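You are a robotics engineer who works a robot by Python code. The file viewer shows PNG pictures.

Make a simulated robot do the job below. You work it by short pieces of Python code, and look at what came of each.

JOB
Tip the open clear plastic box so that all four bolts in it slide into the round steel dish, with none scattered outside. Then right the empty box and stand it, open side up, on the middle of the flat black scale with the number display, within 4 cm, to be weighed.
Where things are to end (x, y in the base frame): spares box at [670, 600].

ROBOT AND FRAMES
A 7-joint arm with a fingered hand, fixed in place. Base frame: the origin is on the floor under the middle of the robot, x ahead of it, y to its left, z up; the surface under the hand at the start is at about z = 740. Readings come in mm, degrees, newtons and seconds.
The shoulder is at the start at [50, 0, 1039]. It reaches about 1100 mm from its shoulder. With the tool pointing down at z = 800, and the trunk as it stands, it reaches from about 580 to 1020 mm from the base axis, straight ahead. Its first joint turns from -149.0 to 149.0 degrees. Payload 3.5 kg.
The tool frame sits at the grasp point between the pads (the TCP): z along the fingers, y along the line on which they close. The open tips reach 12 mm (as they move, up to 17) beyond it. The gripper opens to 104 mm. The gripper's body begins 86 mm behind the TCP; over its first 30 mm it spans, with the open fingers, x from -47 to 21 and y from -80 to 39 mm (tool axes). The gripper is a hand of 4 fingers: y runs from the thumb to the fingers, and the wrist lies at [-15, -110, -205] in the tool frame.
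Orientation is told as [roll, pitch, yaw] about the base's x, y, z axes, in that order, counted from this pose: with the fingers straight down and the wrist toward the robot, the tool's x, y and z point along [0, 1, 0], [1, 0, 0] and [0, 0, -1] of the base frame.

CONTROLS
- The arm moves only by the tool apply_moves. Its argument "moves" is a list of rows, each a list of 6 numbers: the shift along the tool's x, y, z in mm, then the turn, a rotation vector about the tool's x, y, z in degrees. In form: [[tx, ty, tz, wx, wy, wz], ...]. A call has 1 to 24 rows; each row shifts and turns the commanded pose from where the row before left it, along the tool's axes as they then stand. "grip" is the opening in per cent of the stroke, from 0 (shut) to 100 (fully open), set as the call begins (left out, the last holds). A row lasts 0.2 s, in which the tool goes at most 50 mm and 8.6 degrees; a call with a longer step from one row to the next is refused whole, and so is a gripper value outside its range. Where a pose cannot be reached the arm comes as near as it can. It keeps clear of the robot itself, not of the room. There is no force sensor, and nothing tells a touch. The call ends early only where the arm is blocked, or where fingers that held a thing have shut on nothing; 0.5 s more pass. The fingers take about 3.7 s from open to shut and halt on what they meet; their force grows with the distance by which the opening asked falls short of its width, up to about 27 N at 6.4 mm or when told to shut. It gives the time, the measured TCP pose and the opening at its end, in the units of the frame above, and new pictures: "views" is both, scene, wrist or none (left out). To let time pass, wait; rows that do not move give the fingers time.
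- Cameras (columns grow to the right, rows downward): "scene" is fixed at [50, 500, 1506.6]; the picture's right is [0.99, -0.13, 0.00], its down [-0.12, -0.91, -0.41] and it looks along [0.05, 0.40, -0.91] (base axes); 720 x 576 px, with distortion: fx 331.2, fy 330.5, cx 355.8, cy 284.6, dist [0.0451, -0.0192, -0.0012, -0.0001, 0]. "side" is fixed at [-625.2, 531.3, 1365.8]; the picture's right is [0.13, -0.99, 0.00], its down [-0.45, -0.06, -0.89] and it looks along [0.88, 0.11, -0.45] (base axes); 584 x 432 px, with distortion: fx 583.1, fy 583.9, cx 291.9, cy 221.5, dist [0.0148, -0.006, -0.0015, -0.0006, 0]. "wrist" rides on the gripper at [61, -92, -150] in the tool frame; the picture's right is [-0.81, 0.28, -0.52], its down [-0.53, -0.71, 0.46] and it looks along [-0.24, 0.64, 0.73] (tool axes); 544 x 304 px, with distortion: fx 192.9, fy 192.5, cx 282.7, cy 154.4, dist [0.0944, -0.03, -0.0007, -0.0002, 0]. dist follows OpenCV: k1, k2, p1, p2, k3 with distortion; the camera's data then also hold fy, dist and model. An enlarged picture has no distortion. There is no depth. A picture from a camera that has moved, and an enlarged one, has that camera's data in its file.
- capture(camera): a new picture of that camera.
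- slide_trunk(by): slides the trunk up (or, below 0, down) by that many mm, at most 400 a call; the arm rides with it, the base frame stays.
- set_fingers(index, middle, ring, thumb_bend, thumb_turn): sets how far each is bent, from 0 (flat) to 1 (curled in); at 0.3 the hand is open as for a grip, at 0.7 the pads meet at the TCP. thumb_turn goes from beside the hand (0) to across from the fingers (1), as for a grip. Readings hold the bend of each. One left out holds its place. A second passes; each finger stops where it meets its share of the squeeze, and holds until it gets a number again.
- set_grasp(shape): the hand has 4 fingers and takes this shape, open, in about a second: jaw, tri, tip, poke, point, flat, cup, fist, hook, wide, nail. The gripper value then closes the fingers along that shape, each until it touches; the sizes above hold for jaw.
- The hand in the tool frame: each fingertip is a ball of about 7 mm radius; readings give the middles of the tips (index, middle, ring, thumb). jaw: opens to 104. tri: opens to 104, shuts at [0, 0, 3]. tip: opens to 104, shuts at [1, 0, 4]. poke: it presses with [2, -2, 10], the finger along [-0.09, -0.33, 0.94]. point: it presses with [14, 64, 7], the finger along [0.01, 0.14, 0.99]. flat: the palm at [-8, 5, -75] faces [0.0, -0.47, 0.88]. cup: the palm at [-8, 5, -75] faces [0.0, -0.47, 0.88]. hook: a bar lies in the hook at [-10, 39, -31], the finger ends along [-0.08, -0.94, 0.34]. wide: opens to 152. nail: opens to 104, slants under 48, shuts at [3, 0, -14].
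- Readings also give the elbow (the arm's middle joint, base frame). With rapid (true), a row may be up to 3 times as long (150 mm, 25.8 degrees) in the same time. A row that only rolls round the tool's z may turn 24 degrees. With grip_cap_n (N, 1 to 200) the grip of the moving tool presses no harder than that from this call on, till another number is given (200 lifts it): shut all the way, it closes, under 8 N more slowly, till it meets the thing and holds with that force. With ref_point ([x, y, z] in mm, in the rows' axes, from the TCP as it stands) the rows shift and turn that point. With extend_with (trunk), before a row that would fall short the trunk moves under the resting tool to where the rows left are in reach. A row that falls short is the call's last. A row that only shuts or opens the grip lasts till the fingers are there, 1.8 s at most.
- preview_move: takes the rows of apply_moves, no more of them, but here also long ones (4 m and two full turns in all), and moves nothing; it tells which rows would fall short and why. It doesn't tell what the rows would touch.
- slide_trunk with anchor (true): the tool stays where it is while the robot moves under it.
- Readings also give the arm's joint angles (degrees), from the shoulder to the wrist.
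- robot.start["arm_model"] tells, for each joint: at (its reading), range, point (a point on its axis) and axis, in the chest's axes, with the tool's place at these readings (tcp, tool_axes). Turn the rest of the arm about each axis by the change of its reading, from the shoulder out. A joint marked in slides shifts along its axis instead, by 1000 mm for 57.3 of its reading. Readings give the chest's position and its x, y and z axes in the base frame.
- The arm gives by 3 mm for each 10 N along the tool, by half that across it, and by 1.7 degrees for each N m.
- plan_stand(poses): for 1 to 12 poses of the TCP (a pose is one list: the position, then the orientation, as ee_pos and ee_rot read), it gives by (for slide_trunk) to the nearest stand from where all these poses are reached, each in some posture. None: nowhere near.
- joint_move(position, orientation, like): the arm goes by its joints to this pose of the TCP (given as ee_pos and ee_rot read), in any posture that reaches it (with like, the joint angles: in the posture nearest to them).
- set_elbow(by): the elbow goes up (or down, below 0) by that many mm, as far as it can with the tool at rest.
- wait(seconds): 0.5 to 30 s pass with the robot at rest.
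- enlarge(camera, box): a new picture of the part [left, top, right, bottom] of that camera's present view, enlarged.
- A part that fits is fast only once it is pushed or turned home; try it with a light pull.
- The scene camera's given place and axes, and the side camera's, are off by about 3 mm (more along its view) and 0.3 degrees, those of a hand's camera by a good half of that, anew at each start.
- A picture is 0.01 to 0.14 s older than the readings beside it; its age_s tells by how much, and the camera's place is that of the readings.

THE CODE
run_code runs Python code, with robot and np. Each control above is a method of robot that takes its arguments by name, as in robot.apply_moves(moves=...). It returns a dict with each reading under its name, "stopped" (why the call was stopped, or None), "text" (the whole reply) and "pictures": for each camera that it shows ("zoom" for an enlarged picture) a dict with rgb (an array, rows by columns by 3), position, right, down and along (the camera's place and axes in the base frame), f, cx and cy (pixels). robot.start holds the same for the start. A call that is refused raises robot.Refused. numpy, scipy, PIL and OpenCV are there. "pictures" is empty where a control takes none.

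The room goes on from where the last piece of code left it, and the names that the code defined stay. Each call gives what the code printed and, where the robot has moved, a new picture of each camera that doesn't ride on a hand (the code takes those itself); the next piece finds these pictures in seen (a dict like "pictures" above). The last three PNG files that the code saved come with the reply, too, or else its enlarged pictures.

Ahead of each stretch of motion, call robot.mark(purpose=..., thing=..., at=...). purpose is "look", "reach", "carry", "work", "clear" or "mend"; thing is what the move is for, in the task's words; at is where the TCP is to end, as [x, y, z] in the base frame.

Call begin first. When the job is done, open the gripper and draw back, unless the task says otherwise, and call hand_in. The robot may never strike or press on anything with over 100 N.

Request:
begin()

```text
The code runs in /workdir/runs/start0.
clock: 0.0
ee_pos: [-138.2, 774.5, 1068.9]
ee_rot: [0.4, 0.0, 0.4]
grip_width: 103.6
shape: jaw
bend: [0.3, 0.3, 0.3, 0.3, 0.97]
fingertips: [[5.5, 58.3, 3.4], [-10.3, 59.0, 3.9], [-28.1, 59.1, 0.2], [0.1, -58.8, 2.4]]
joint angles: [-111.4, 106.3, 12.7, 12.7, -38.4, -115.2, 97.1]
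elbow: [-209.8, 663.4, 1248.4]
trunk travel left (down, up): [-524.0, 186.0]
chest position: [-2.4, 1.1, 1039.7]
chest axes: [[1.0, 0.0, 0.0015], [0.0, 1.0, -0.0016], [-0.0015, 0.0016, 1.0]]
at 0 s; pictures: scene, side
```

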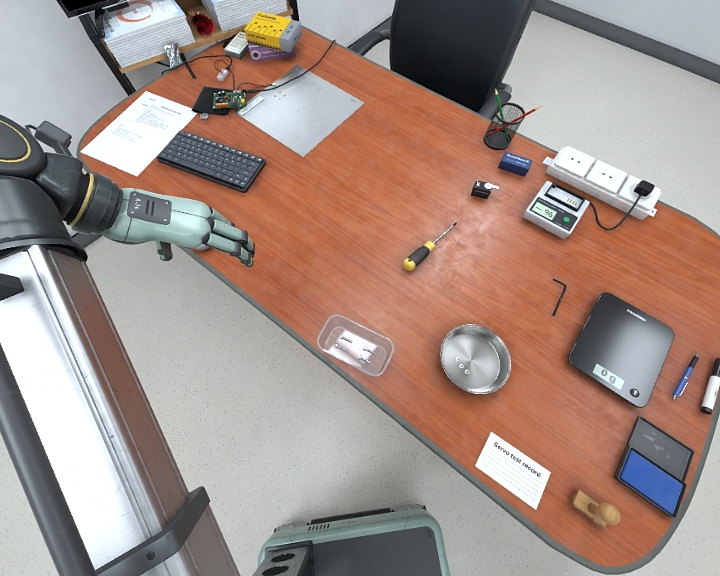

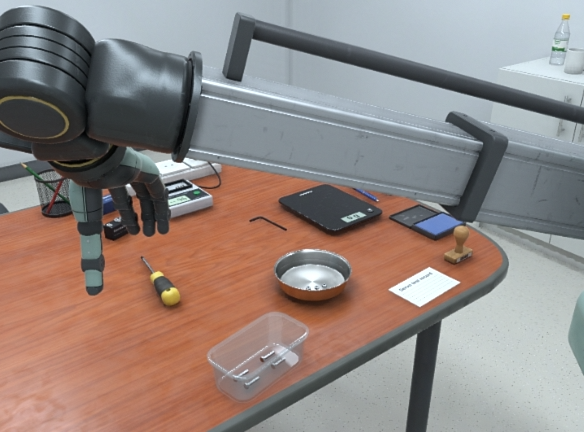

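```python
print(robot.start.keys())
print(robot.start['arm_model'])
for k,v in robot.start['pictures'].items():
    print(k,{a:b for a,b in v.items() if a!='rgb'})
from PIL import Image
def save(p,name):
    Image.fromarray(np.asarray(p['rgb']).astype(np.uint8)).save(name)
z1=robot.enlarge(camera='scene',box=[300,295,415,395])['pictures']['zoom']
z2=robot.enlarge(camera='side',box=[195,300,325,410])['pictures']['zoom']
z3=robot.enlarge(camera='scene',box=[420,305,530,410])['pictures']['zoom']
print({a:b for a,b in z1.items() if a!='rgb'}, z1['rgb'].shape)
```

```text
dict_keys(['stopped', 'text', 'clock', 'ee_pos', 'ee_rot', 'grip_width', 'shape', 'bend', 'fingertips', 'joint angles', 'elbow', 'trunk travel left (down, up)', 'chest position', 'chest axes', 'pictures', 'arm_model'])
{'at': [-111.43, 106.34, 12.74, 12.74, -38.45, -115.17, 97.09], 'range': [[-147.0, 147.0], [38.0, 138.0], [0.0, 14.0], [0.0, 14.0], [-164.0, 164.0], [-115.0, 115.0], [-172.0, 172.0]], 'point': [[51.3, -1.4, -129.4], [51.5, -1.6, 0.6], [-124.4, 446.8, 142.8], [-209.3, 663.2, 211.4], [-209.3, 663.2, 211.4], [-244.3, 752.4, 239.8], [-205.3, 753.3, 187.7]], 'axis': [[-0.0015, 0.0016, -1.0], [0.9309, 0.3654, -0.0008], [-0.3502, 0.8928, 0.2832], [-0.3502, 0.8928, 0.2832], [-0.3502, 0.8928, 0.2832], [0.7938, 0.1224, 0.5957], [0.5989, 0.0126, -0.8007]], 'slides': [False, False, True, True, False, False, False], 'tcp': [-134.6, 770.4, 34.3], 'tool_axes': [[-0.0067, 0.9999, 0.0107], [1.0, 0.0068, -0.0035], [-0.0036, 0.0107, -0.9999]]}
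scene {'position': array([  50. ,  500. , 1506.6]), 'right': array([ 0.992 , -0.1261,  0.    ]), 'down': array([-0.1152, -0.9065, -0.4063]), 'along': array([ 0.0512,  0.4031, -0.9137]), 'f': 331.2, 'cx': 355.8, 'cy': 284.6, 'fy': 330.5, 'dist': array([ 0.0451, -0.0192, -0.0012, -0.0001,  0.    ]), 'model': 'radial', 'age_s': 0.047}
wrist {'position': array([-229.9,  832.7, 1219.5]), 'right': array([ 0.2799, -0.8124,  0.5116]), 'down': array([-0.7097, -0.5339, -0.4597]), 'along': array([ 0.6465, -0.2344, -0.726 ]), 'f': 192.9, 'cx': 282.7, 'cy': 154.4, 'fy': 192.5, 'dist': array([ 0.0944, -0.03  , -0.0007, -0.0002,  0.    ]), 'model': 'radial', 'age_s': 0.042}
side {'position': array([-625.2,  531.3, 1365.8]), 'right': array([ 0.1273, -0.9919,  0.    ]), 'down': array([-0.4483, -0.0575, -0.892 ]), 'along': array([ 0.8848,  0.1135, -0.452 ]), 'f': 583.1, 'cx': 291.9, 'cy': 221.5, 'fy': 583.9, 'dist': array([ 0.0148, -0.006 , -0.0015, -0.0006,  0.    ]), 'model': 'radial', 'age_s': 0.05}
{'position': array([  50. ,  500. , 1506.6]), 'right': array([ 0.992 , -0.1261,  0.    ]), 'down': array([-0.1152, -0.9065, -0.4063]), 'along': array([ 0.0512,  0.4031, -0.9137]), 'f': 1918.5, 'cx': 349.9, 'cy': -60.2, 'age_s': 0.047} (579, 720, 3)
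at 0 s; pictures: 002_zoom.png, 003_zoom.png, 004_zoom.png
```

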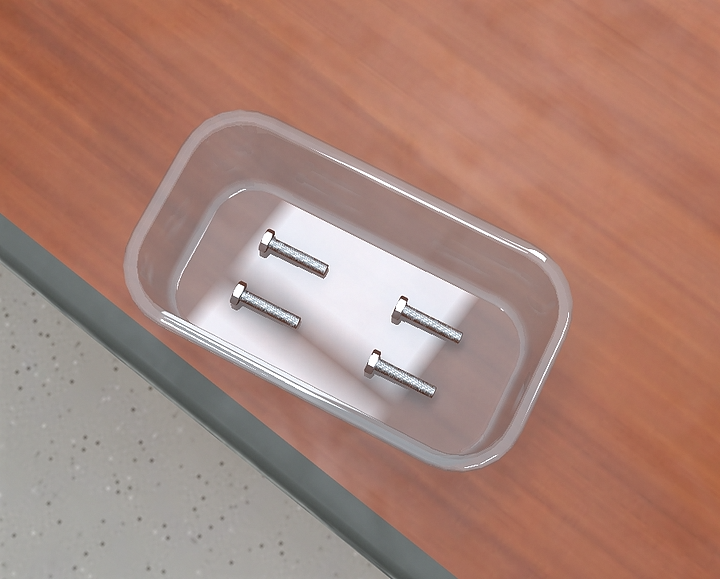

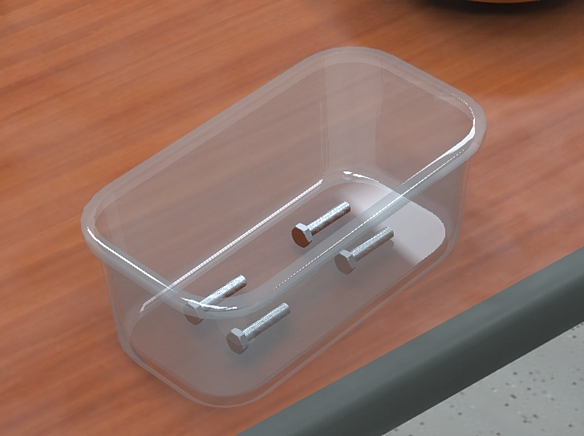

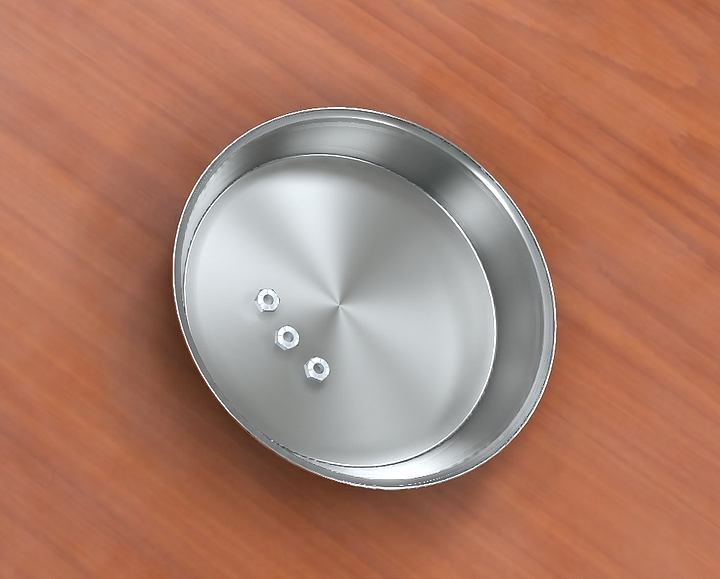

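```python
z4=robot.enlarge(camera='side',box=[260,235,365,315])['pictures']['zoom']
z5=robot.enlarge(camera='scene',box=[550,280,700,420])['pictures']['zoom']
z6=robot.enlarge(camera='side',box=[268,170,393,250])['pictures']['zoom']
for z in (z1,z2,z3,z4,z5,z6): print({a:b for a,b in z.items() if a in('f','cx','cy')}, z['rgb'].shape)
```

```text
{'f': 1918.5, 'cx': 349.9, 'cy': -60.2} (579, 720, 3)
{'f': 2315.9, 'cx': 418.4, 'cy': -311.4} (436, 584, 3)
{'f': 1832.9, 'cx': -293.7, 'cy': -112.8} (579, 720, 3)
{'f': 3183.6, 'cx': 179.4, 'cy': -73.7} (436, 584, 3)
{'f': 1387.4, 'cx': -743.5, 'cy': 18.5} (579, 720, 3)
{'f': 2723.2, 'cx': 111.7, 'cy': 271.5} (436, 584, 3)
at 0 s; pictures: 005_zoom.png, 006_zoom.png, 007_zoom.png
```

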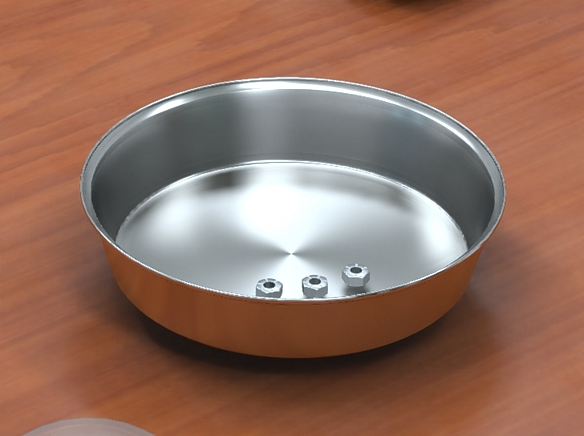

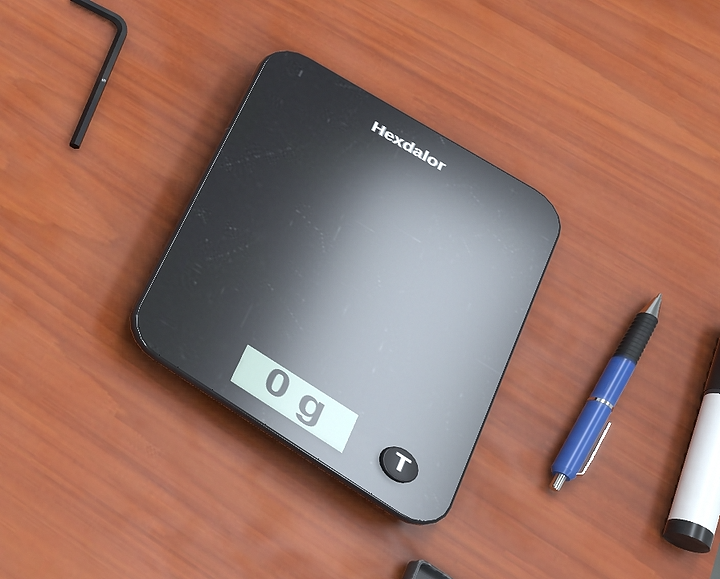

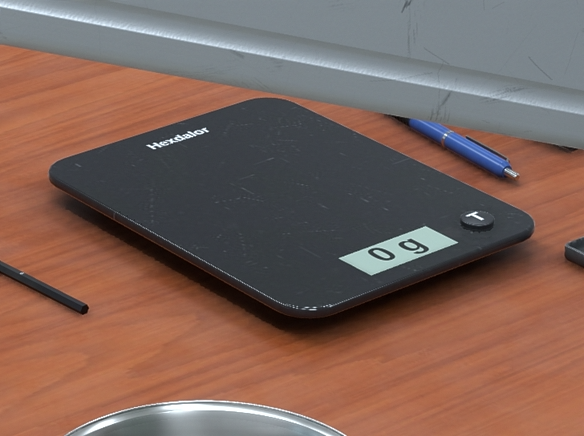

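```python
import cv2
def ray(p,u,v):
    if 'dist' in p and p.get('dist') is not None:
        K=np.array([[p['f'],0,p['cx']],[0,p.get('fy',p['f']),p['cy']],[0,0,1]])
        x,y=cv2.undistortPoints(np.array([[[u,v]]],float),K,np.array(p['dist'],float))[0,0]
    else:
        x=(u-p['cx'])/p['f'];y=(v-p['cy'])/p['f']
    d=np.array(p['along'])+x*np.array(p['right'])+y*np.array(p['down'])
    return np.array(p['position'],float),d/np.linalg.norm(d)
def onz(p,u,v,z):
    o,d=ray(p,u,v); return o+d*(z-o[2])/d[2]
def tri(*obs):
    A=np.zeros((3,3));b=np.zeros(3);R=[]
    for p,u,v in obs:
        o,d=ray(p,u,v);M=np.eye(3)-np.outer(d,d);A+=M;b+=M@o;R.append((o,M))
    X=np.linalg.solve(A,b)
    return X.round(1),[round(float(np.linalg.norm(M@(X-o))),1) for o,M in R]
def proj(p,X):
    X=np.atleast_2d(X)-np.array(p['position'])
    c=np.stack([X@np.array(p['right']),X@np.array(p['down']),X@np.array(p['along'])],1)
    if 'dist' in p and p.get('dist') is not None:
        K=np.array([[p['f'],0,p['cx']],[0,p.get('fy',p['f']),p['cy']],[0,0,1]])
        return cv2.projectPoints(c,np.zeros(3),np.zeros(3),K,np.array(p['dist'],float))[0][:,0]
    return np.stack([p['cx']+p['f']*c[:,0]/c[:,2],p['cy']+p['f']*c[:,1]/c[:,2]],1)
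print('bolt heads')
print(tri((z1,267,242),(z2,194,314)))
print(tri((z1,239,295),(z2,238,340)))
print(tri((z1,400,310),(z2,303,235)))
print(tri((z1,373,364),(z2,346,261)))
print('bolt tips')
print(tri((z1,326,271),(z2,244,280)))
print(tri((z1,298,323),(z2,287,308)))
print(tri((z1,460,338),(z2,348,207)))
print(tri((z1,434,392),(z2,391,232)))
print('dish centre',tri((z3,339,305),(z4,291,254)))
print('nuts',tri((z3,267,299),(z4,269,284)),tri((z3,288,337),(z4,315,281)),tri((z3,318,368),(z4,356,270)))
print('scale disp',tri((z5,247,345),(z6,339,258)),tri((z5,231,381),(z6,372,275)),tri((z5,359,415),(z6,425,226)),tri((z5,342,452),(z6,458,242)),tri((z5,402,462),(z6,476,216)))
```

```text
bolt heads
(array([ 42.4, 704.6, 750.4]), [0.9, 0.9])
(array([ 29. , 684.5, 751.8]), [0.6, 0.6])
(array([ 91.8, 670.5, 751.3]), [0.7, 0.7])
(array([ 78.3, 650.8, 751.5]), [0.5, 0.5])
bolt tips
(array([ 64.6, 689.7, 749.7]), [1.2, 1.2])
(array([ 51. , 670.3, 749.7]), [1.2, 1.2])
(array([113.9, 656.4, 749. ]), [1.3, 1.3])
(array([100.6, 636.7, 749.2]), [1.2, 1.2])
dish centre (array([325.1, 613.9, 753. ]), [0.6, 0.6])
nuts (array([294.2, 618.8, 760.1]), [0.7, 0.7]) (array([299. , 603.1, 759.4]), [0.5, 0.5]) (array([307.8, 589.7, 759.4]), [0.6, 0.6])
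scale disp (array([592.7, 573.6, 758.6]), [0.3, 0.3]) (array([576.7, 556.6, 758.2]), [0.4, 0.4]) (array([636.5, 531.8, 757.7]), [0.0, 0.0]) (array([619.1, 515. , 758.2]), [0.2, 0.2]) (array([645.8, 506.4, 760.5]), [0.2, 0.2])
at 0 s; pictures: none, as the robot has not moved
```

```python
from scipy.optimize import least_squares
def sdf_rr(P,cx,cy,yaw,L,W,r):
    c,s=np.cos(yaw),np.sin(yaw)
    d=P[:,:2]-[cx,cy]
    q=np.abs(np.stack([d@[c,s],d@[-s,c]],1))-[L/2-r,W/2-r]
    return np.linalg.norm(np.maximum(q,0),axis=1)+np.minimum(q.max(1),0)-r
def fit_rr(obs,x0):
    def f(x):
        P=np.array([onz(p,u,v,x[6]) for p,u,v in obs]);return sdf_rr(P,*x[:6])
    r=least_squares(f,x0);return r.x,r.fun
b1=[(241,110),(217,113),(198,127),(160,187),(130,243),(124,268),(130,296),(150,319),(250,373),(350,425),(435,465),(465,471),(495,463),(515,443),(545,380),(570,325),(573,295),(562,268),(540,248),(450,202),(350,154),(280,120)]
b2=[(345,46),(320,51),(250,94),(150,157),(98,192),(82,214),(81,230),(92,252),(130,281),(180,311),(210,319),(245,314),(300,280),(400,211),(470,157),(485,132),(485,112),(470,94),(420,68),(380,50)]
xb,res=fit_rr([(z1,*a) for a in b1]+[(z2,*a) for a in b2],[70,670,-0.6,160,90,20,800])
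print(xb.round(2),np.degrees(xb[2]),res.round(1))
d1=[(338,107),(280,116),(230,145),(190,195),(173,260),(182,330),(215,393),(265,446),(330,480),(390,489),(450,478),(505,443),(543,390),(557,325),(546,260),(512,197),(460,148),(400,117)]
d2=[(292,77),(200,85),(130,112),(92,148),(80,188),(96,228),(140,264),(210,291),(290,301),(370,294),(440,270),(488,234),(506,190),(492,150),(450,114),(380,86)]
def fit_c(obs,x0):
    def f(x):
        P=np.array([onz(p,u,v,x[3]) for p,u,v in obs]);return np.linalg.norm(P[:,:2]-x[:2],axis=1)-x[2]
    r=least_squares(f,x0);return r.x,r.fun
xd,res=fit_c([(z3,*a) for a in d1]+[(z4,*a) for a in d2],[325,614,75,785]);print(xd.round(1),res.round(1))
xdb,res=fit_c([(z3,*a) for a in [(320,154),(250,170),(200,220),(184,285),(360,467),(440,443),(485,390),(496,330),(475,255),(420,190)]]+[(z4,*a) for a in [(290,160),(200,171),(140,203),(380,174),(440,207),(466,240)]],[325,614,65,755]);print(xdb.round(1),res.round(1))
s1=[(285,51),(266,58),(230,130),(180,225),(137,310),(137,335),(150,352),(250,413),(340,473),(405,515),(428,520),(447,508),(490,405),(530,305),(560,232),(557,208),(540,191),(450,140),(350,80),(305,55)]
s2=[(262,97),(235,103),(150,129),(65,156),(49,170),(55,185),(120,217),(200,259),(285,304),(310,309),(335,303),(430,268),(520,234),(534,222),(525,211),(440,172),(350,130),(290,102)]
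xs,res=fit_rr([(z5,*a) for a in s1]+[(z6,*a) for a in s2],[670,600,-0.78,160,200,15,758]);print(xs.round(1),np.degrees(xs[2]),res.round(1))
# box bottom
bb1=[(245,188),(222,196),(205,225),(180,275),(176,300),(300,207),(400,255),(490,298),(518,322),(523,345),(505,395),(485,435)]
bb2=[(120,345),(135,365),(170,388),(200,403),(225,407),(255,399),(330,347),(400,295),(440,265),(455,245)]
xbb,res=fit_rr([(z1,*a) for a in bb1]+[(z2,*a) for a in bb2],[70,670,-0.6,140,70,15,742]);print(xbb.round(1),np.degrees(xbb[2]),res.round(1))
```

```text
[ 7.1160e+01  6.7144e+02 -5.9000e-01  1.6315e+02  9.1840e+01  2.7250e+01
  7.9957e+02] -33.814009428187894 [ 1.2  2.   0.7 -0.1 -0.4 -0.1 -0.4 -1.4 -1.1 -0.7 -1.6 -1.1 -0.8 -1.5
 -1.7 -1.2 -0.1  0.2 -0.2  0.5  0.5  0.7  0.7 -0.1 -1.1 -0.2 -0.8 -1.5
 -1.9 -1.   0.3  0.2  1.4  1.   0.5  2.4  1.6 -0.1  1.   1.8  1.6  1. ]
[325.3 614.1  74.7 782.8] [ 0.6  0.7  0.2  0.3  0.2  0.  -0.6  0.1  0.1 -0.3 -0.8 -1.3 -0.7  0.1
  0.4  0.5  0.3  0.7 -0.9 -0.1 -0.3 -1.2 -1.  -0.7 -0.3  0.4  0.7  0.5
 -0.2 -0.1  0.5  0.7  0.8  1. ]
[324.4 614.   63.3 754. ] [ 0.5  0.6  0.2 -0.6 -0.3 -0.3  0.2  0.1 -0.4 -0.  -0.2  0.1 -0.8  0.4
 -0.   0.5]
[667.6 606.1  -0.8 168.1 217.8  19.2 756.6] -44.57824520256074 [-0.2 -0.2 -0.8  0.1  0.3  1.5  1.  -1.2 -0.2  0.  -0.5 -1.3 -0.4 -0.
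  0.7  1.1 -0.1 -0.7  1.   0.6 -0.4 -1.   0.4  0.7 -1.8  3.4  0.5 -1.1
 -1.8 -0.4 -1.1  0.2  0.7  1.1  1.  -0.  -0.3 -0.5]
[ 7.040e+01  6.712e+02 -6.000e-01  1.385e+02  6.910e+01  1.990e+01
  7.431e+02] -35.14877661766402 [ 0.   1.6  0.5 -0.9 -1.7 -1.8 -0.4  0.8  0.8 -0.1 -0.4 -0.6  0.6  1.2
  0.4 -1.1 -0.8 -0.6  0.6  0.6  0.5  1.1]
at 0 s; pictures: none, as the robot has not moved
```

```python
from scipy.spatial.transform import Rotation as Rot, Slerp
R0=np.array([[0,1,0],[1,0,0],[0,0,-1]],float).T
def R_of(rpy): return Rot.from_euler('xyz',rpy,degrees=True).as_matrix()@R0
def rpy_of(R): return Rot.from_matrix(R@R0.T).as_euler('xyz',degrees=True)
st=robot.start
print(R_of(st['ee_rot']).T)
tips=np.array(st['ee_pos'])+np.array(st['fingertips'])@R_of(st['ee_rot']).T
h1=robot.enlarge(camera='side',box=[20,140,230,305])['pictures']['zoom']
h2=robot.enlarge(camera='scene',box=[110,170,270,285])['pictures']['zoom']
def draw(p,pts,name,scale=1,r=3):
    im=np.ascontiguousarray(np.asarray(p['rgb']).astype(np.uint8))
    if scale!=1: im=cv2.resize(im,None,fx=scale,fy=scale,interpolation=cv2.INTER_CUBIC)
    else: im=im.copy()
    if pts is not None:
        for u,v in proj(p,pts):
            if abs(u)<5000 and abs(v)<5000: cv2.circle(im,(int(round((u+.5)*scale-.5)),int(round((v+.5)*scale-.5))),r,(0,255,0),-1)
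    Image.fromarray(im).save(name)
draw(h1,tips,'h1.png');draw(h2,tips,'h2.png');draw(st['pictures']['wrist'],tips,'h3.png',2)
```

```text
[[-6.98109017e-03  9.99951262e-01  6.98126030e-03]
 [ 9.99975631e-01  6.98126030e-03  0.00000000e+00]
 [-4.87379953e-05  6.98109017e-03 -9.99975631e-01]]
at 0 s; pictures: h1.png, h2.png, h3.png
```

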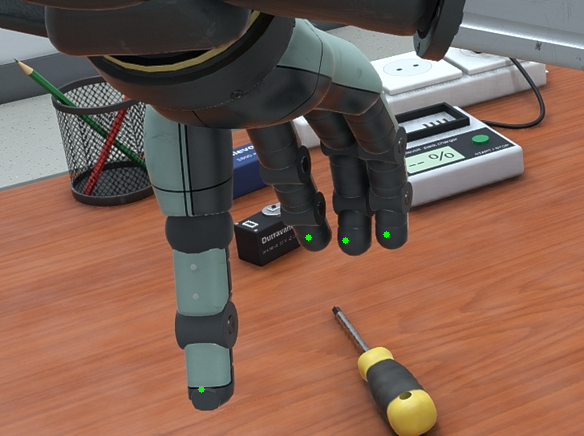

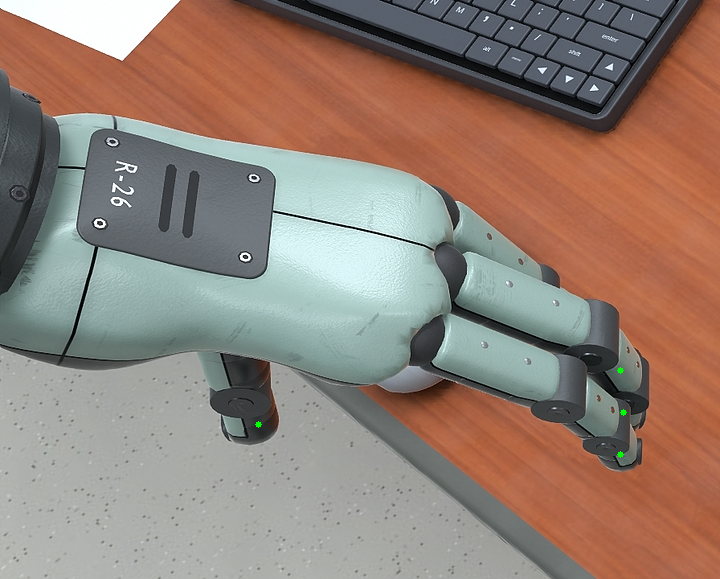

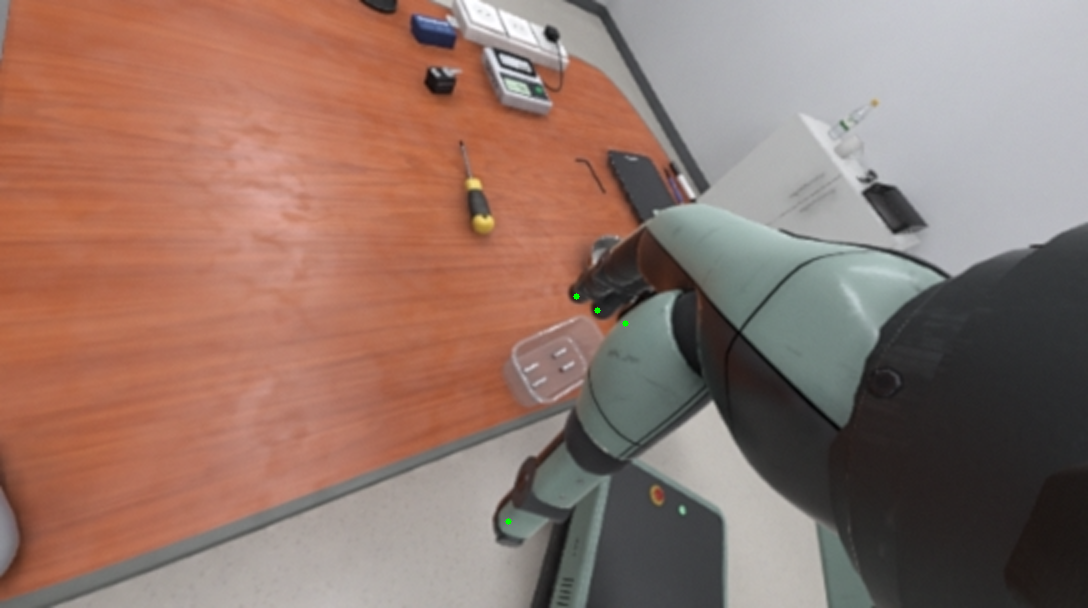

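```python
w0=st['pictures']['wrist']
Rs=R_of(st['ee_rot']);ps=np.array(st['ee_pos'])
def tl(r): return ((r[0]-ps)@Rs).round(1),r[1]
h4=robot.enlarge(camera='wrist',box=[220,90,390,290])['pictures']['zoom']
h5=robot.enlarge(camera='side',box=[55,170,185,300])['pictures']['zoom']
print(tl(tri((h1,205,325),(w0,535/2,490/2))),tl(tri((h1,205,325),(h2,238,385))))
print(tl(tri((h1,198,232),(w0,595/2,445/2))))
print(tl(tri((h1,190,130),(w0,660/2,340/2))))
print('ring pip',tl(tri((h1,403,150),(h2,558,412))),'dip',tl(tri((h1,408,193),(h2,604,447))))
am=st['arm_model']
chest=np.array(st['chest position']);CA=np.array(st['chest axes']).T
def fk(q,dz=0,allp=False):
    p=np.array(am['tcp'],float);R=np.array(am['tool_axes']).T
    for i in range(6,-1,-1):
        a=np.array(am['axis'][i]);a=a/np.linalg.norm(a);d=q[i]-am['at'][i]
        if am['slides'][i]: p=p+a*d*1000/57.3
        else:
            M=Rot.from_rotvec(a*np.radians(d)).as_matrix();o=np.array(am['point'][i]);p=o+M@(p-o);R=M@R
    return chest+[0,0,dz]+CA@p,CA@R
def ik(p,R,q0,dz=0):
    ex=lambda x:[x[0],x[1],x[2],x[2],x[3],x[4],x[5]]
    def f(x):
        P,Q=fk(ex(x),dz);return np.r_[P-p,200*Rot.from_matrix(Q@R.T).as_rotvec()]
    r=least_squares(f,[q0[0],q0[1],q0[2],q0[4],q0[5],q0[6]]);return np.array(ex(r.x)),r.cost
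print(fk(st['joint angles']))
```

```text
(array([  0.6, -50.2, -17.6]), [1.5, 1.5]) (array([ -1.1, -52.8, -21.2]), [1.4, 1.4])
(array([  1.1, -41.5, -50.3]), [0.6, 0.6])
(array([  7.7, -20.9, -80.7]), [0.9, 0.9])
ring pip (array([-38.5,  54.1, -42.7]), [2.8, 2.8]) dip (array([-37.7,  60.3, -19.8]), [1.5, 1.5])
(array([-136.3098874 ,  770.27600713, 1071.53490963]), array([[-0.00598182,  1.00000891, -0.00255588],
       [ 0.99993247,  0.00606117,  0.00783566],
       [ 0.00782684, -0.00248097, -0.99993217]]))
at 0 s; pictures: 010_zoom.png, 011_zoom.png
```

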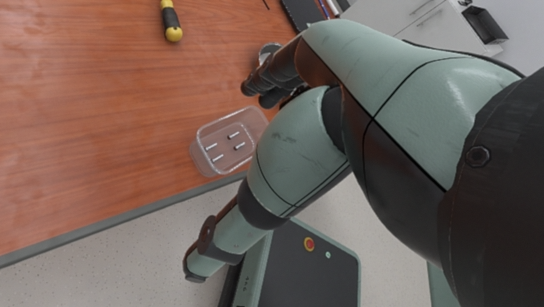

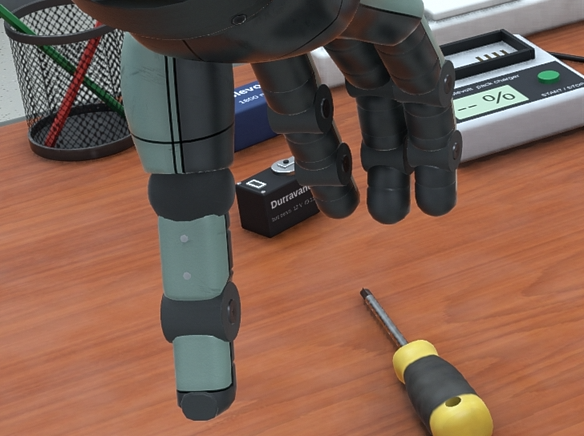

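```python
sc=st['pictures']['scene'];sd=st['pictures']['side']
print('stamp top',tri((sc,611,515),(sd,461,231)),'pad',onz(sc,650,470,755))
K=np.array([0,0,1.])
def Rz(a): return Rot.from_euler('z',a,degrees=True).as_matrix()
def Ry(a): return Rot.from_euler('y',a,degrees=True).as_matrix()
def Rx(a): return Rot.from_euler('x',a,degrees=True).as_matrix()
# box frame: origin rim centre, x to the pouring end, z up
LEAN=35;PITCH=3
R_bt=Ry(-LEAN)@Rx(PITCH)@np.array([[-1,0,0],[0,1,0],[0,0,-1.]]).T
p_bt=np.array([-15,-4.,-20.5])
print(R_bt.T)
box_p=np.array([71.,671.3,799.5]);box_R=Rz(-34)
def tool_of(bp,bR): return bp+bR@p_bt,bR@R_bt
gp,gR=tool_of(box_p,box_R)
pre=gp-gR[:,2]*85
dish=np.array([325.2,614.0])
def pour_pose(t,yaw=-34,back=22,lipz=795):
    bR=Rz(yaw)@Ry(t);e=Rz(yaw)[:,0]
    lip=np.r_[dish,lipz]-back*e
    return lip-bR@[81,0,0],bR
q=np.array(st['joint angles'])
def interp(p0,Ra,p1,Rb,s):
    return p0+(p1-p0)*s,Ra@Rot.from_rotvec(Rot.from_matrix(Ra.T@Rb).as_rotvec()*s).as_matrix()
L=[('app',)+interp(ps,Rs,pre,gR,s) for s in np.linspace(0,1,6)]+[('grasp',gp,gR)]+[('pour%d'%t,)+tool_of(*pour_pose(t,lipz=795+60*max(0,np.cos(np.radians(t))))) for t in (0,30,60,90,110,120,130)]+[('place',)+tool_of(np.array([669,603,817.]),Rz(-44.6))]
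for n,p,R in L:
    q,c=ik(p,R,q);print(n,p.round(),rpy_of(R).round(),q.round(1),round(c,3),'wrist',(p+R@[-15,-110,-205]).round(),'cam',(p+R@[61,-92,-150]).round())
def rows_of(poses,p,R):
    rows=[]
    for P,Q in poses:
        rows.append(np.r_[R.T@(P-p),Rot.from_matrix(R.T@Q).as_rotvec(degrees=True)].round(3).tolist());p,R=P,Q
    return rows
print(robot.preview_move(moves=rows_of([l[1:] for l in L[1:]],ps,Rs))['text'])
```

```text
stamp top (array([473.3, 319.4, 805.5]), [1.8, 1.8]) pad [610.76092909 365.36999518 755.        ]
[[-0.81915204  0.         -0.57357644]
 [-0.03001867  0.99862953  0.04287111]
 [ 0.57279037  0.05233596 -0.81802942]]
app [-138.  774. 1069.] [0. 0. 0.] [-111.4  106.    12.8   12.8  -38.5 -115.    97.2] 0.0 wrist [-248.  757. 1274.] cam [-231.  834. 1219.]
app [-108.  760. 1025.] [-6. -3. 12.] [-110.5  103.    11.9   11.9  -42.  -110.6   84.4] 0.0 wrist [-229.  742. 1223.] cam [-221.  815. 1162.]
app [-78. 745. 981.] [-13.  -5.  23.] [-109.6   99.8   10.9   10.9  -44.9 -105.3   72.4] 0.0 wrist [-208.  724. 1173.] cam [-210.  790. 1104.]
app [-47. 730. 937.] [-21.  -6.  35.] [-108.6   96.2   10.    10.   -47.4  -99.1   61.2] 0.0 wrist [-187.  704. 1121.] cam [-195.  761. 1045.]
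app [-17. 715. 893.] [-28.  -5.  46.] [-107.4   92.4    9.     9.   -49.4  -92.1   50.5] 0.0 wrist [-164.  681. 1071.] cam [-176.  728.  988.]
app [ 13. 700. 849.] [-35.  -2.  58.] [-106.    88.3    8.1    8.1  -51.1  -84.5   40.3] 0.0 wrist [-138.  657. 1020.] cam [-153.  692.  932.]
grasp [ 56. 676. 779.] [-35.  -2.  58.] [-102.9   82.2    7.3    7.3  -51.8  -78.3   43.2] 0.0 wrist [-96. 633. 951.] cam [-110.  668.  863.]
pour0 [225. 677. 834.] [-35.  -2.  58.] [-87.8  86.9   6.7   6.7 -49.4 -69.7  29.6] 0.0 wrist [  73.  634. 1006.] cam [ 59. 668. 918.]
pour30 [227. 675. 877.] [-5. -3. 56.] [-79.3  93.6   5.4   5.4 -21.6 -59.   27. ] 0.0 wrist [ 158.  577. 1077.] cam [ 111.  634. 1016.]
pour60 [250. 660. 898.] [25. -3. 55.] [-67.   93.3   4.3   4.3  14.9 -49.3  15.1] 0.0 wrist [ 264.  505. 1072.] cam [ 199.  574. 1055.]
pour90 [288. 634. 891.] [55. -2. 54.] [-54.5  85.    4.    4.   59.3 -48.6  -6.7] 0.0 wrist [363. 439. 993.] cam [ 301.  505. 1024.]
pour110 [316. 615. 892.] [75. -1. 53.] [-48.3  78.5   4.4   4.4  83.9 -55.5 -16. ] 0.0 wrist [411. 406. 929.] cam [363. 463. 989.]
pour120 [330. 606. 888.] [85. -0. 53.] [-46.2  74.7   4.8   4.8  94.5 -59.8 -18.7] 0.0 wrist [428. 395. 891.] cam [389. 446. 962.]
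pour130 [343. 597. 882.] [95.  0. 53.] [-44.8  70.9   5.2   5.2 104.2 -64.3 -20.2] 0.0 wrist [439. 387. 849.] cam [411. 431. 930.]
place [656. 611. 796.] [-35.  -2.  47.] [-53.   84.5  10.   10.  -42.5 -50.5  12.3] 0.0 wrist [498. 596. 968.] cam [491. 633. 880.]
every row is in reach
fingertips at the last pose, as now bent (base frame): [[694.0, 654.0, 794.0], [705.0, 645.0, 803.0], [713.0, 637.0, 816.0], [617.0, 566.0, 793.0]]
at 0 s; pictures: scene, side
```

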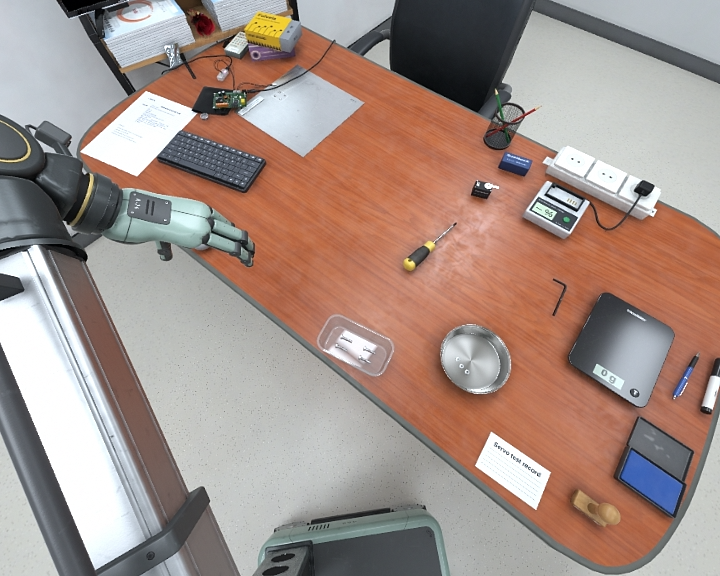

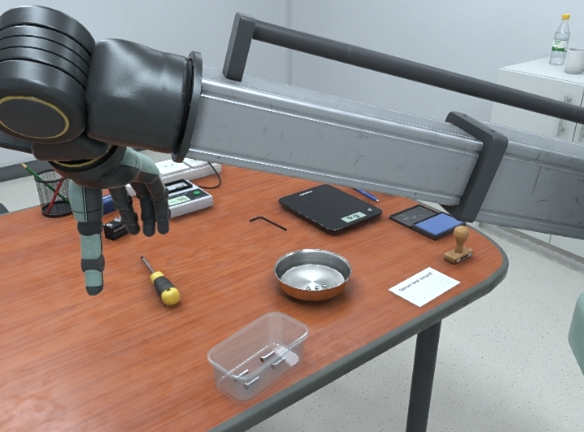

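```python
def ease(n,a=0.25):
    t=np.linspace(0,1,2001);v=np.minimum(1,np.minimum(t,1-t)/a);s=np.cumsum(v);s/=s[-1]
    return np.interp(np.arange(1,n+1)/n,t,s)
cmd=[ps.copy(),Rs.copy()]
def go(poses,**kw):
    global last
    rows=rows_of(poses,*cmd)
    A=np.array(rows);print('rows',len(rows),'max',np.linalg.norm(A[:,:3],axis=1).max().round(1),np.linalg.norm(A[:,3:],axis=1).max().round(1))
    last=robot.apply_moves(moves=rows,**kw)
    cmd[0],cmd[1]=poses[-1]
    print(last['text'])
    print('err',(np.array(last['ee_pos'])-cmd[0]).round(1),Rot.from_matrix(R_of(last['ee_rot'])@cmd[1].T).as_rotvec(degrees=True).round(2))
    return last
def rr(L,W,r,z,n=6):
    P=[]
    for i,(sx,sy) in enumerate([(1,1),(-1,1),(-1,-1),(1,-1)]):
        for a in np.linspace(0,np.pi/2,n)+i*np.pi/2: P.append([sx*(L/2-r)+r*np.cos(a),sy*(W/2-r)+r*np.sin(a),z])
    return np.array(P)
BOX=np.r_[rr(162,90,25,0),rr(139,69,19,-58)]
robot.mark(purpose='reach',thing='clear plastic box',at=gp.round().tolist())
r=robot.set_grasp(shape='wide');print(r['text'])
c=pre-gR[:,2]*90
poses=[((1-s)**2*ps+2*s*(1-s)*c+s*s*pre,interp(ps,Rs,pre,gR,s)[1]) for s in ease(11)]
r=go(poses,grip=84,views='wrist')
draw(r['pictures']['wrist'],box_p+BOX@box_R.T,'a.png',2,2)
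a1=robot.enlarge(camera='scene',box=[270,265,420,395])['pictures']['zoom'];draw(a1,box_p+BOX@box_R.T,'b.png',1,2)
a2=robot.enlarge(camera='side',box=[130,250,330,410])['pictures']['zoom'];draw(a2,box_p+BOX@box_R.T,'c.png',1,2)
```

```text
clock: 0.9
ee_pos: [-138.2, 773.1, 1069.8]
ee_rot: [0.4, 0.0, 0.4]
grip_width: 148.9
shape: wide
bend: [0.14, 0.18, 0.16, 0.0, 1.0]
fingertips: [[6.1, 82.8, -13.5], [-11.0, 81.5, -10.5], [-27.9, 78.7, -12.8], [-1.1, -83.0, -14.0]]
joint angles: [-111.5, 106.4, 12.7, 12.7, -38.5, -115.2, 97.0]
elbow: [-209.8, 663.4, 1248.4]
trunk travel left (down, up): [-524.0, 186.0]
chest position: [-2.4, 1.1, 1039.7]
chest axes: [[1.0, 0.0, 0.0015], [0.0, 1.0, -0.0016], [-0.0015, 0.0016, 1.0]]
rows 11 max 39.4 8.0
clock: 4.3
ee_pos: [15.9, 697.4, 851.1]
ee_rot: [-34.9, -2.6, 57.5]
grip_width: 126.7
shape: wide
bend: [0.23, 0.24, 0.22, 0.0, 1.0]
fingertips: [[5.7, 70.5, -4.1], [-11.3, 70.5, -3.3], [-27.3, 71.8, -7.8], [-0.7, -71.3, -5.2]]
joint angles: [-105.8, 88.7, 8.0, 8.0, -51.1, -84.7, 40.3]
elbow: [-111.5, 559.2, 1027.2]
joints allow a turn about the tool's z of: [0.0, -100.0]
trunk travel left (down, up): [-524.0, 186.0]
chest position: [-2.2, 0.9, 1039.7]
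chest axes: [[1.0, 0.0, 0.0013], [0.0, 1.0, -0.0014], [-0.0013, 0.0014, 1.0]]
err [ 2.4 -2.5  2.6] [ 0.19  0.04 -0.22]
at 4 s; pictures: scene, side, a.png, b.png, c.png
```

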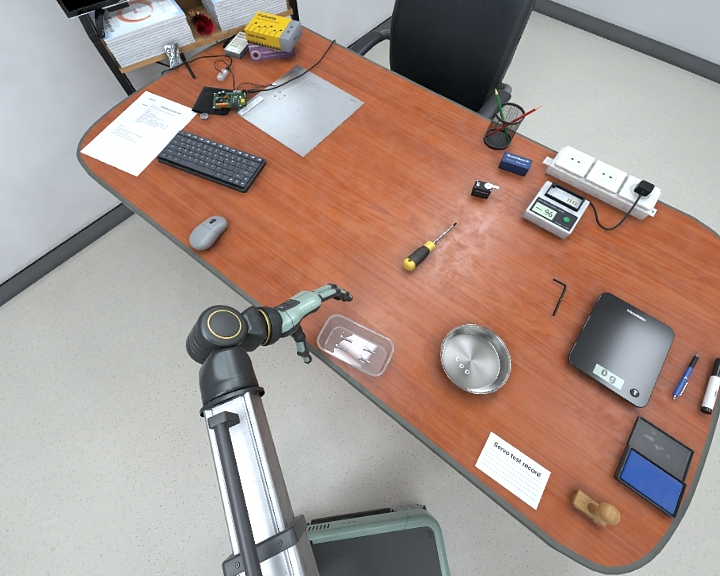

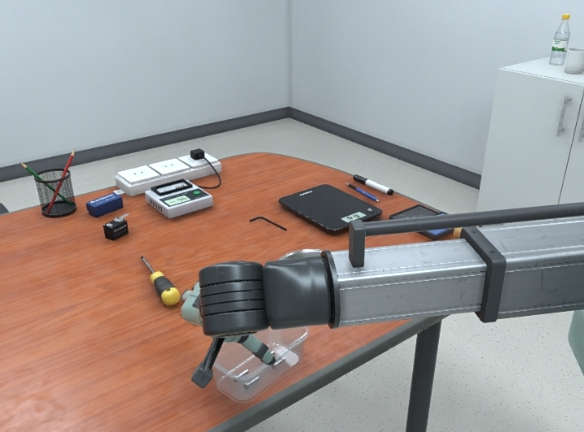

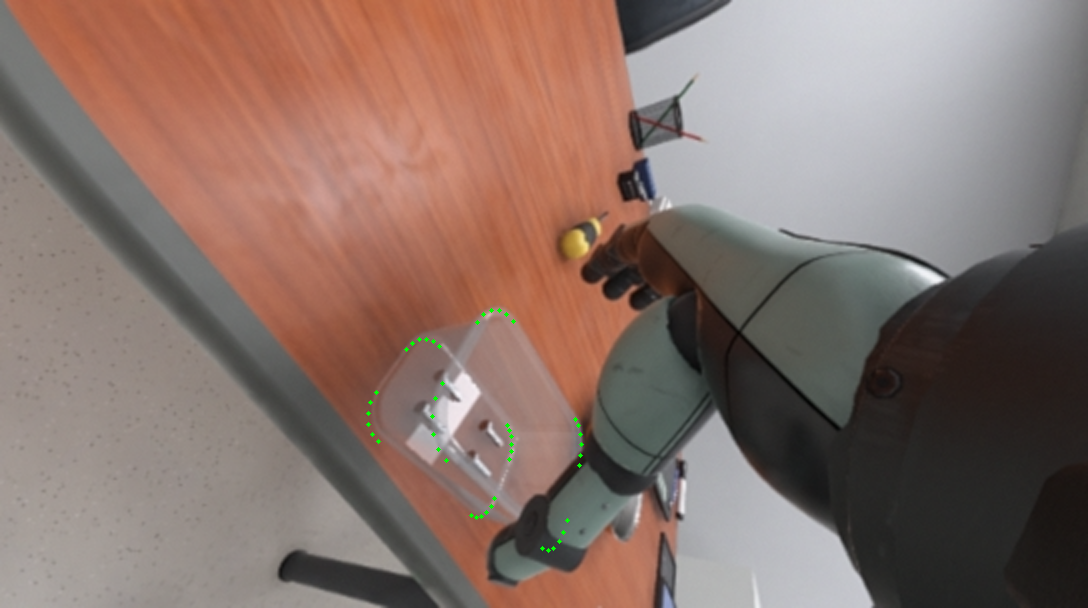

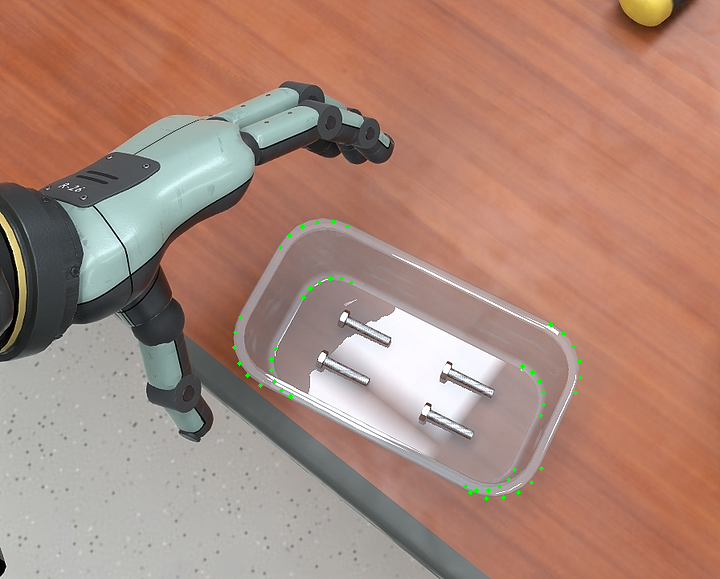

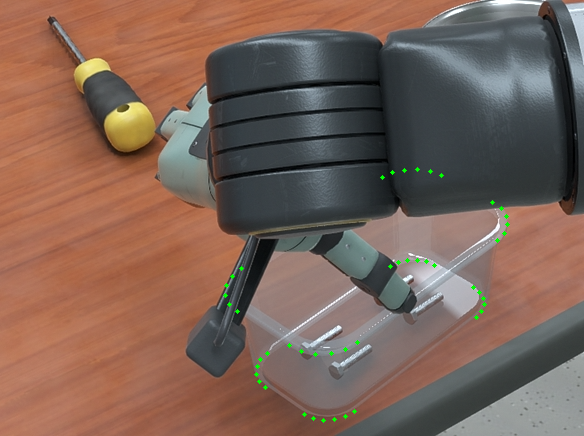

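```python
cmd[0]=np.array(last['ee_pos']);cmd[1]=R_of(last['ee_rot'])
box_p=np.array([70.8,671.5,799.3]);gp,gR=tool_of(box_p,box_R)
p0,Ra=cmd
r=go([interp(p0,Ra,gp,gR,s) for s in ease(5)],grip=79,views='wrist')
draw(r['pictures']['wrist'],box_p+BOX@box_R.T,'a.png',2,2)
a1=robot.enlarge(camera='scene',box=[290,285,410,390])['pictures']['zoom'];draw(a1,box_p+BOX@box_R.T,'b.png',1,2)
a2=robot.enlarge(camera='wrist',box=[150,100,370,300])['pictures']['zoom'];draw(a2,None,'c.png',2,2)
```

```text
rows 5 max 22.8 0.1
clock: 5.9
ee_pos: [54.1, 677.4, 778.7]
ee_rot: [-35.0, -2.6, 57.8]
grip_width: 119.5
shape: wide
bend: [0.26, 0.26, 0.25, 0.07, 0.98]
fingertips: [[6.1, 67.5, -2.4], [-11.8, 67.4, -1.4], [-29.0, 67.4, -5.0], [-0.5, -67.5, -3.2]]
joint angles: [-103.1, 82.3, 7.3, 7.3, -51.9, -78.2, 43.3]
elbow: [-78.2, 535.1, 966.8]
joints allow a turn about the tool's z of: [0.0, -100.0]
trunk travel left (down, up): [-524.0, 186.0]
chest position: [-2.2, 0.9, 1039.7]
chest axes: [[1.0, 0.0, 0.0013], [0.0, 1.0, -0.0014], [-0.0013, 0.0014, 1.0]]
err [-2.   0.8 -0.1] [ 0.14 -0.05  0.08]
at 6 s; pictures: scene, side, a.png, b.png, c.png
```

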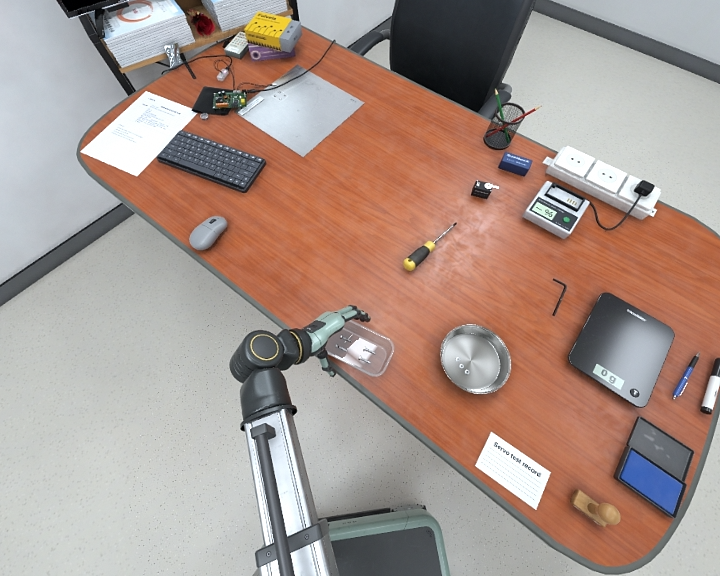

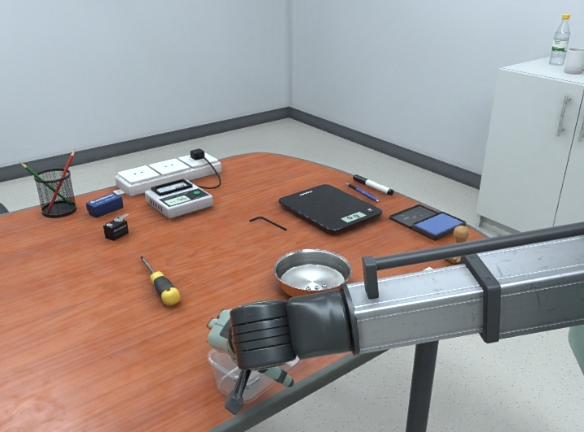

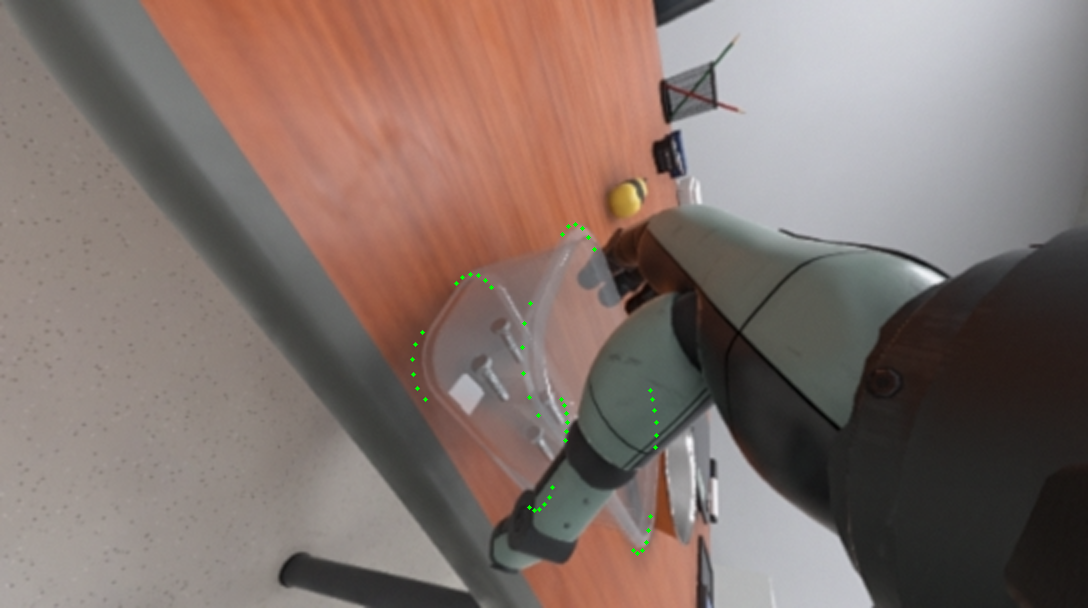

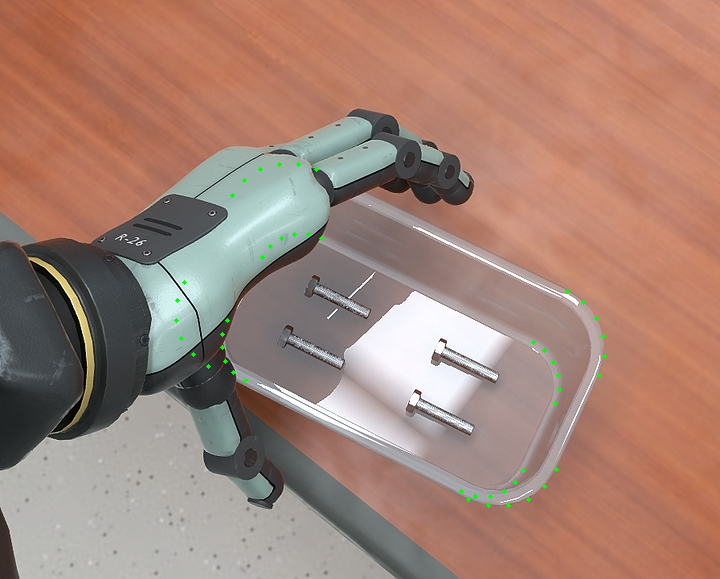

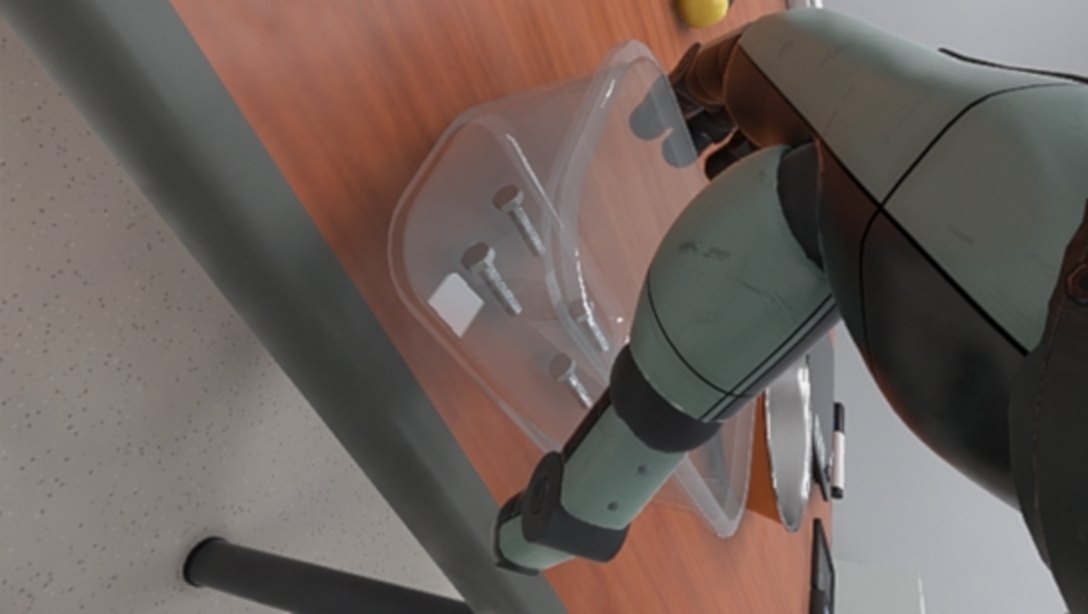

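```python
r=go([tuple(cmd)],grip=44,grip_cap_n=15,views='wrist')
a1=robot.enlarge(camera='scene',box=[290,285,410,390])['pictures']['zoom'];draw(a1,box_p+BOX@box_R.T,'b.png',1,2)
a2=robot.enlarge(camera='wrist',box=[150,100,370,300])['pictures']['zoom'];draw(a2,None,'c.png',2,2)
a3=robot.enlarge(camera='side',box=[180,300,330,420])['pictures']['zoom'];draw(a3,box_p+BOX@box_R.T,'a.png',1,2)
print(((np.array(r['ee_pos'])+np.array(r['fingertips'])@R_of(r['ee_rot']).T-box_p)@box_R).round(1))
```

```text
rows 1 max 0.0 0.0
clock: 7.7
ee_pos: [53.1, 676.8, 778.5]
ee_rot: [-34.8, -2.6, 58.0]
grip_width: 96.4
shape: wide
bend: [0.28, 0.39, 0.35, 0.33, 0.98]
fingertips: [[5.0, 63.6, -1.0], [-10.9, 48.5, 4.3], [-28.4, 53.8, -0.2], [0.1, -54.5, 2.4]]
joint angles: [-103.1, 82.3, 7.3, 7.3, -51.8, -78.1, 43.2]
elbow: [-71.7, 532.1, 965.5]
joints allow a turn about the tool's z of: [0.0, -100.0]
trunk travel left (down, up): [-524.0, 186.0]
chest position: [-2.3, 0.7, 1039.7]
chest axes: [[1.0, 0.0, 0.0014], [0.0, 1.0, -0.0011], [-0.0014, 0.0011, 1.0]]
err [-3.   0.2 -0.3] [0.25 0.12 0.29]
[[-24.5  57.9 -19.9]
 [ -7.9  43.2 -15.9]
 [  3.7  48.3  -2. ]
 [-14.5 -59.8 -25.3]]
at 8 s; pictures: scene, side, b.png, c.png, a.png
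```

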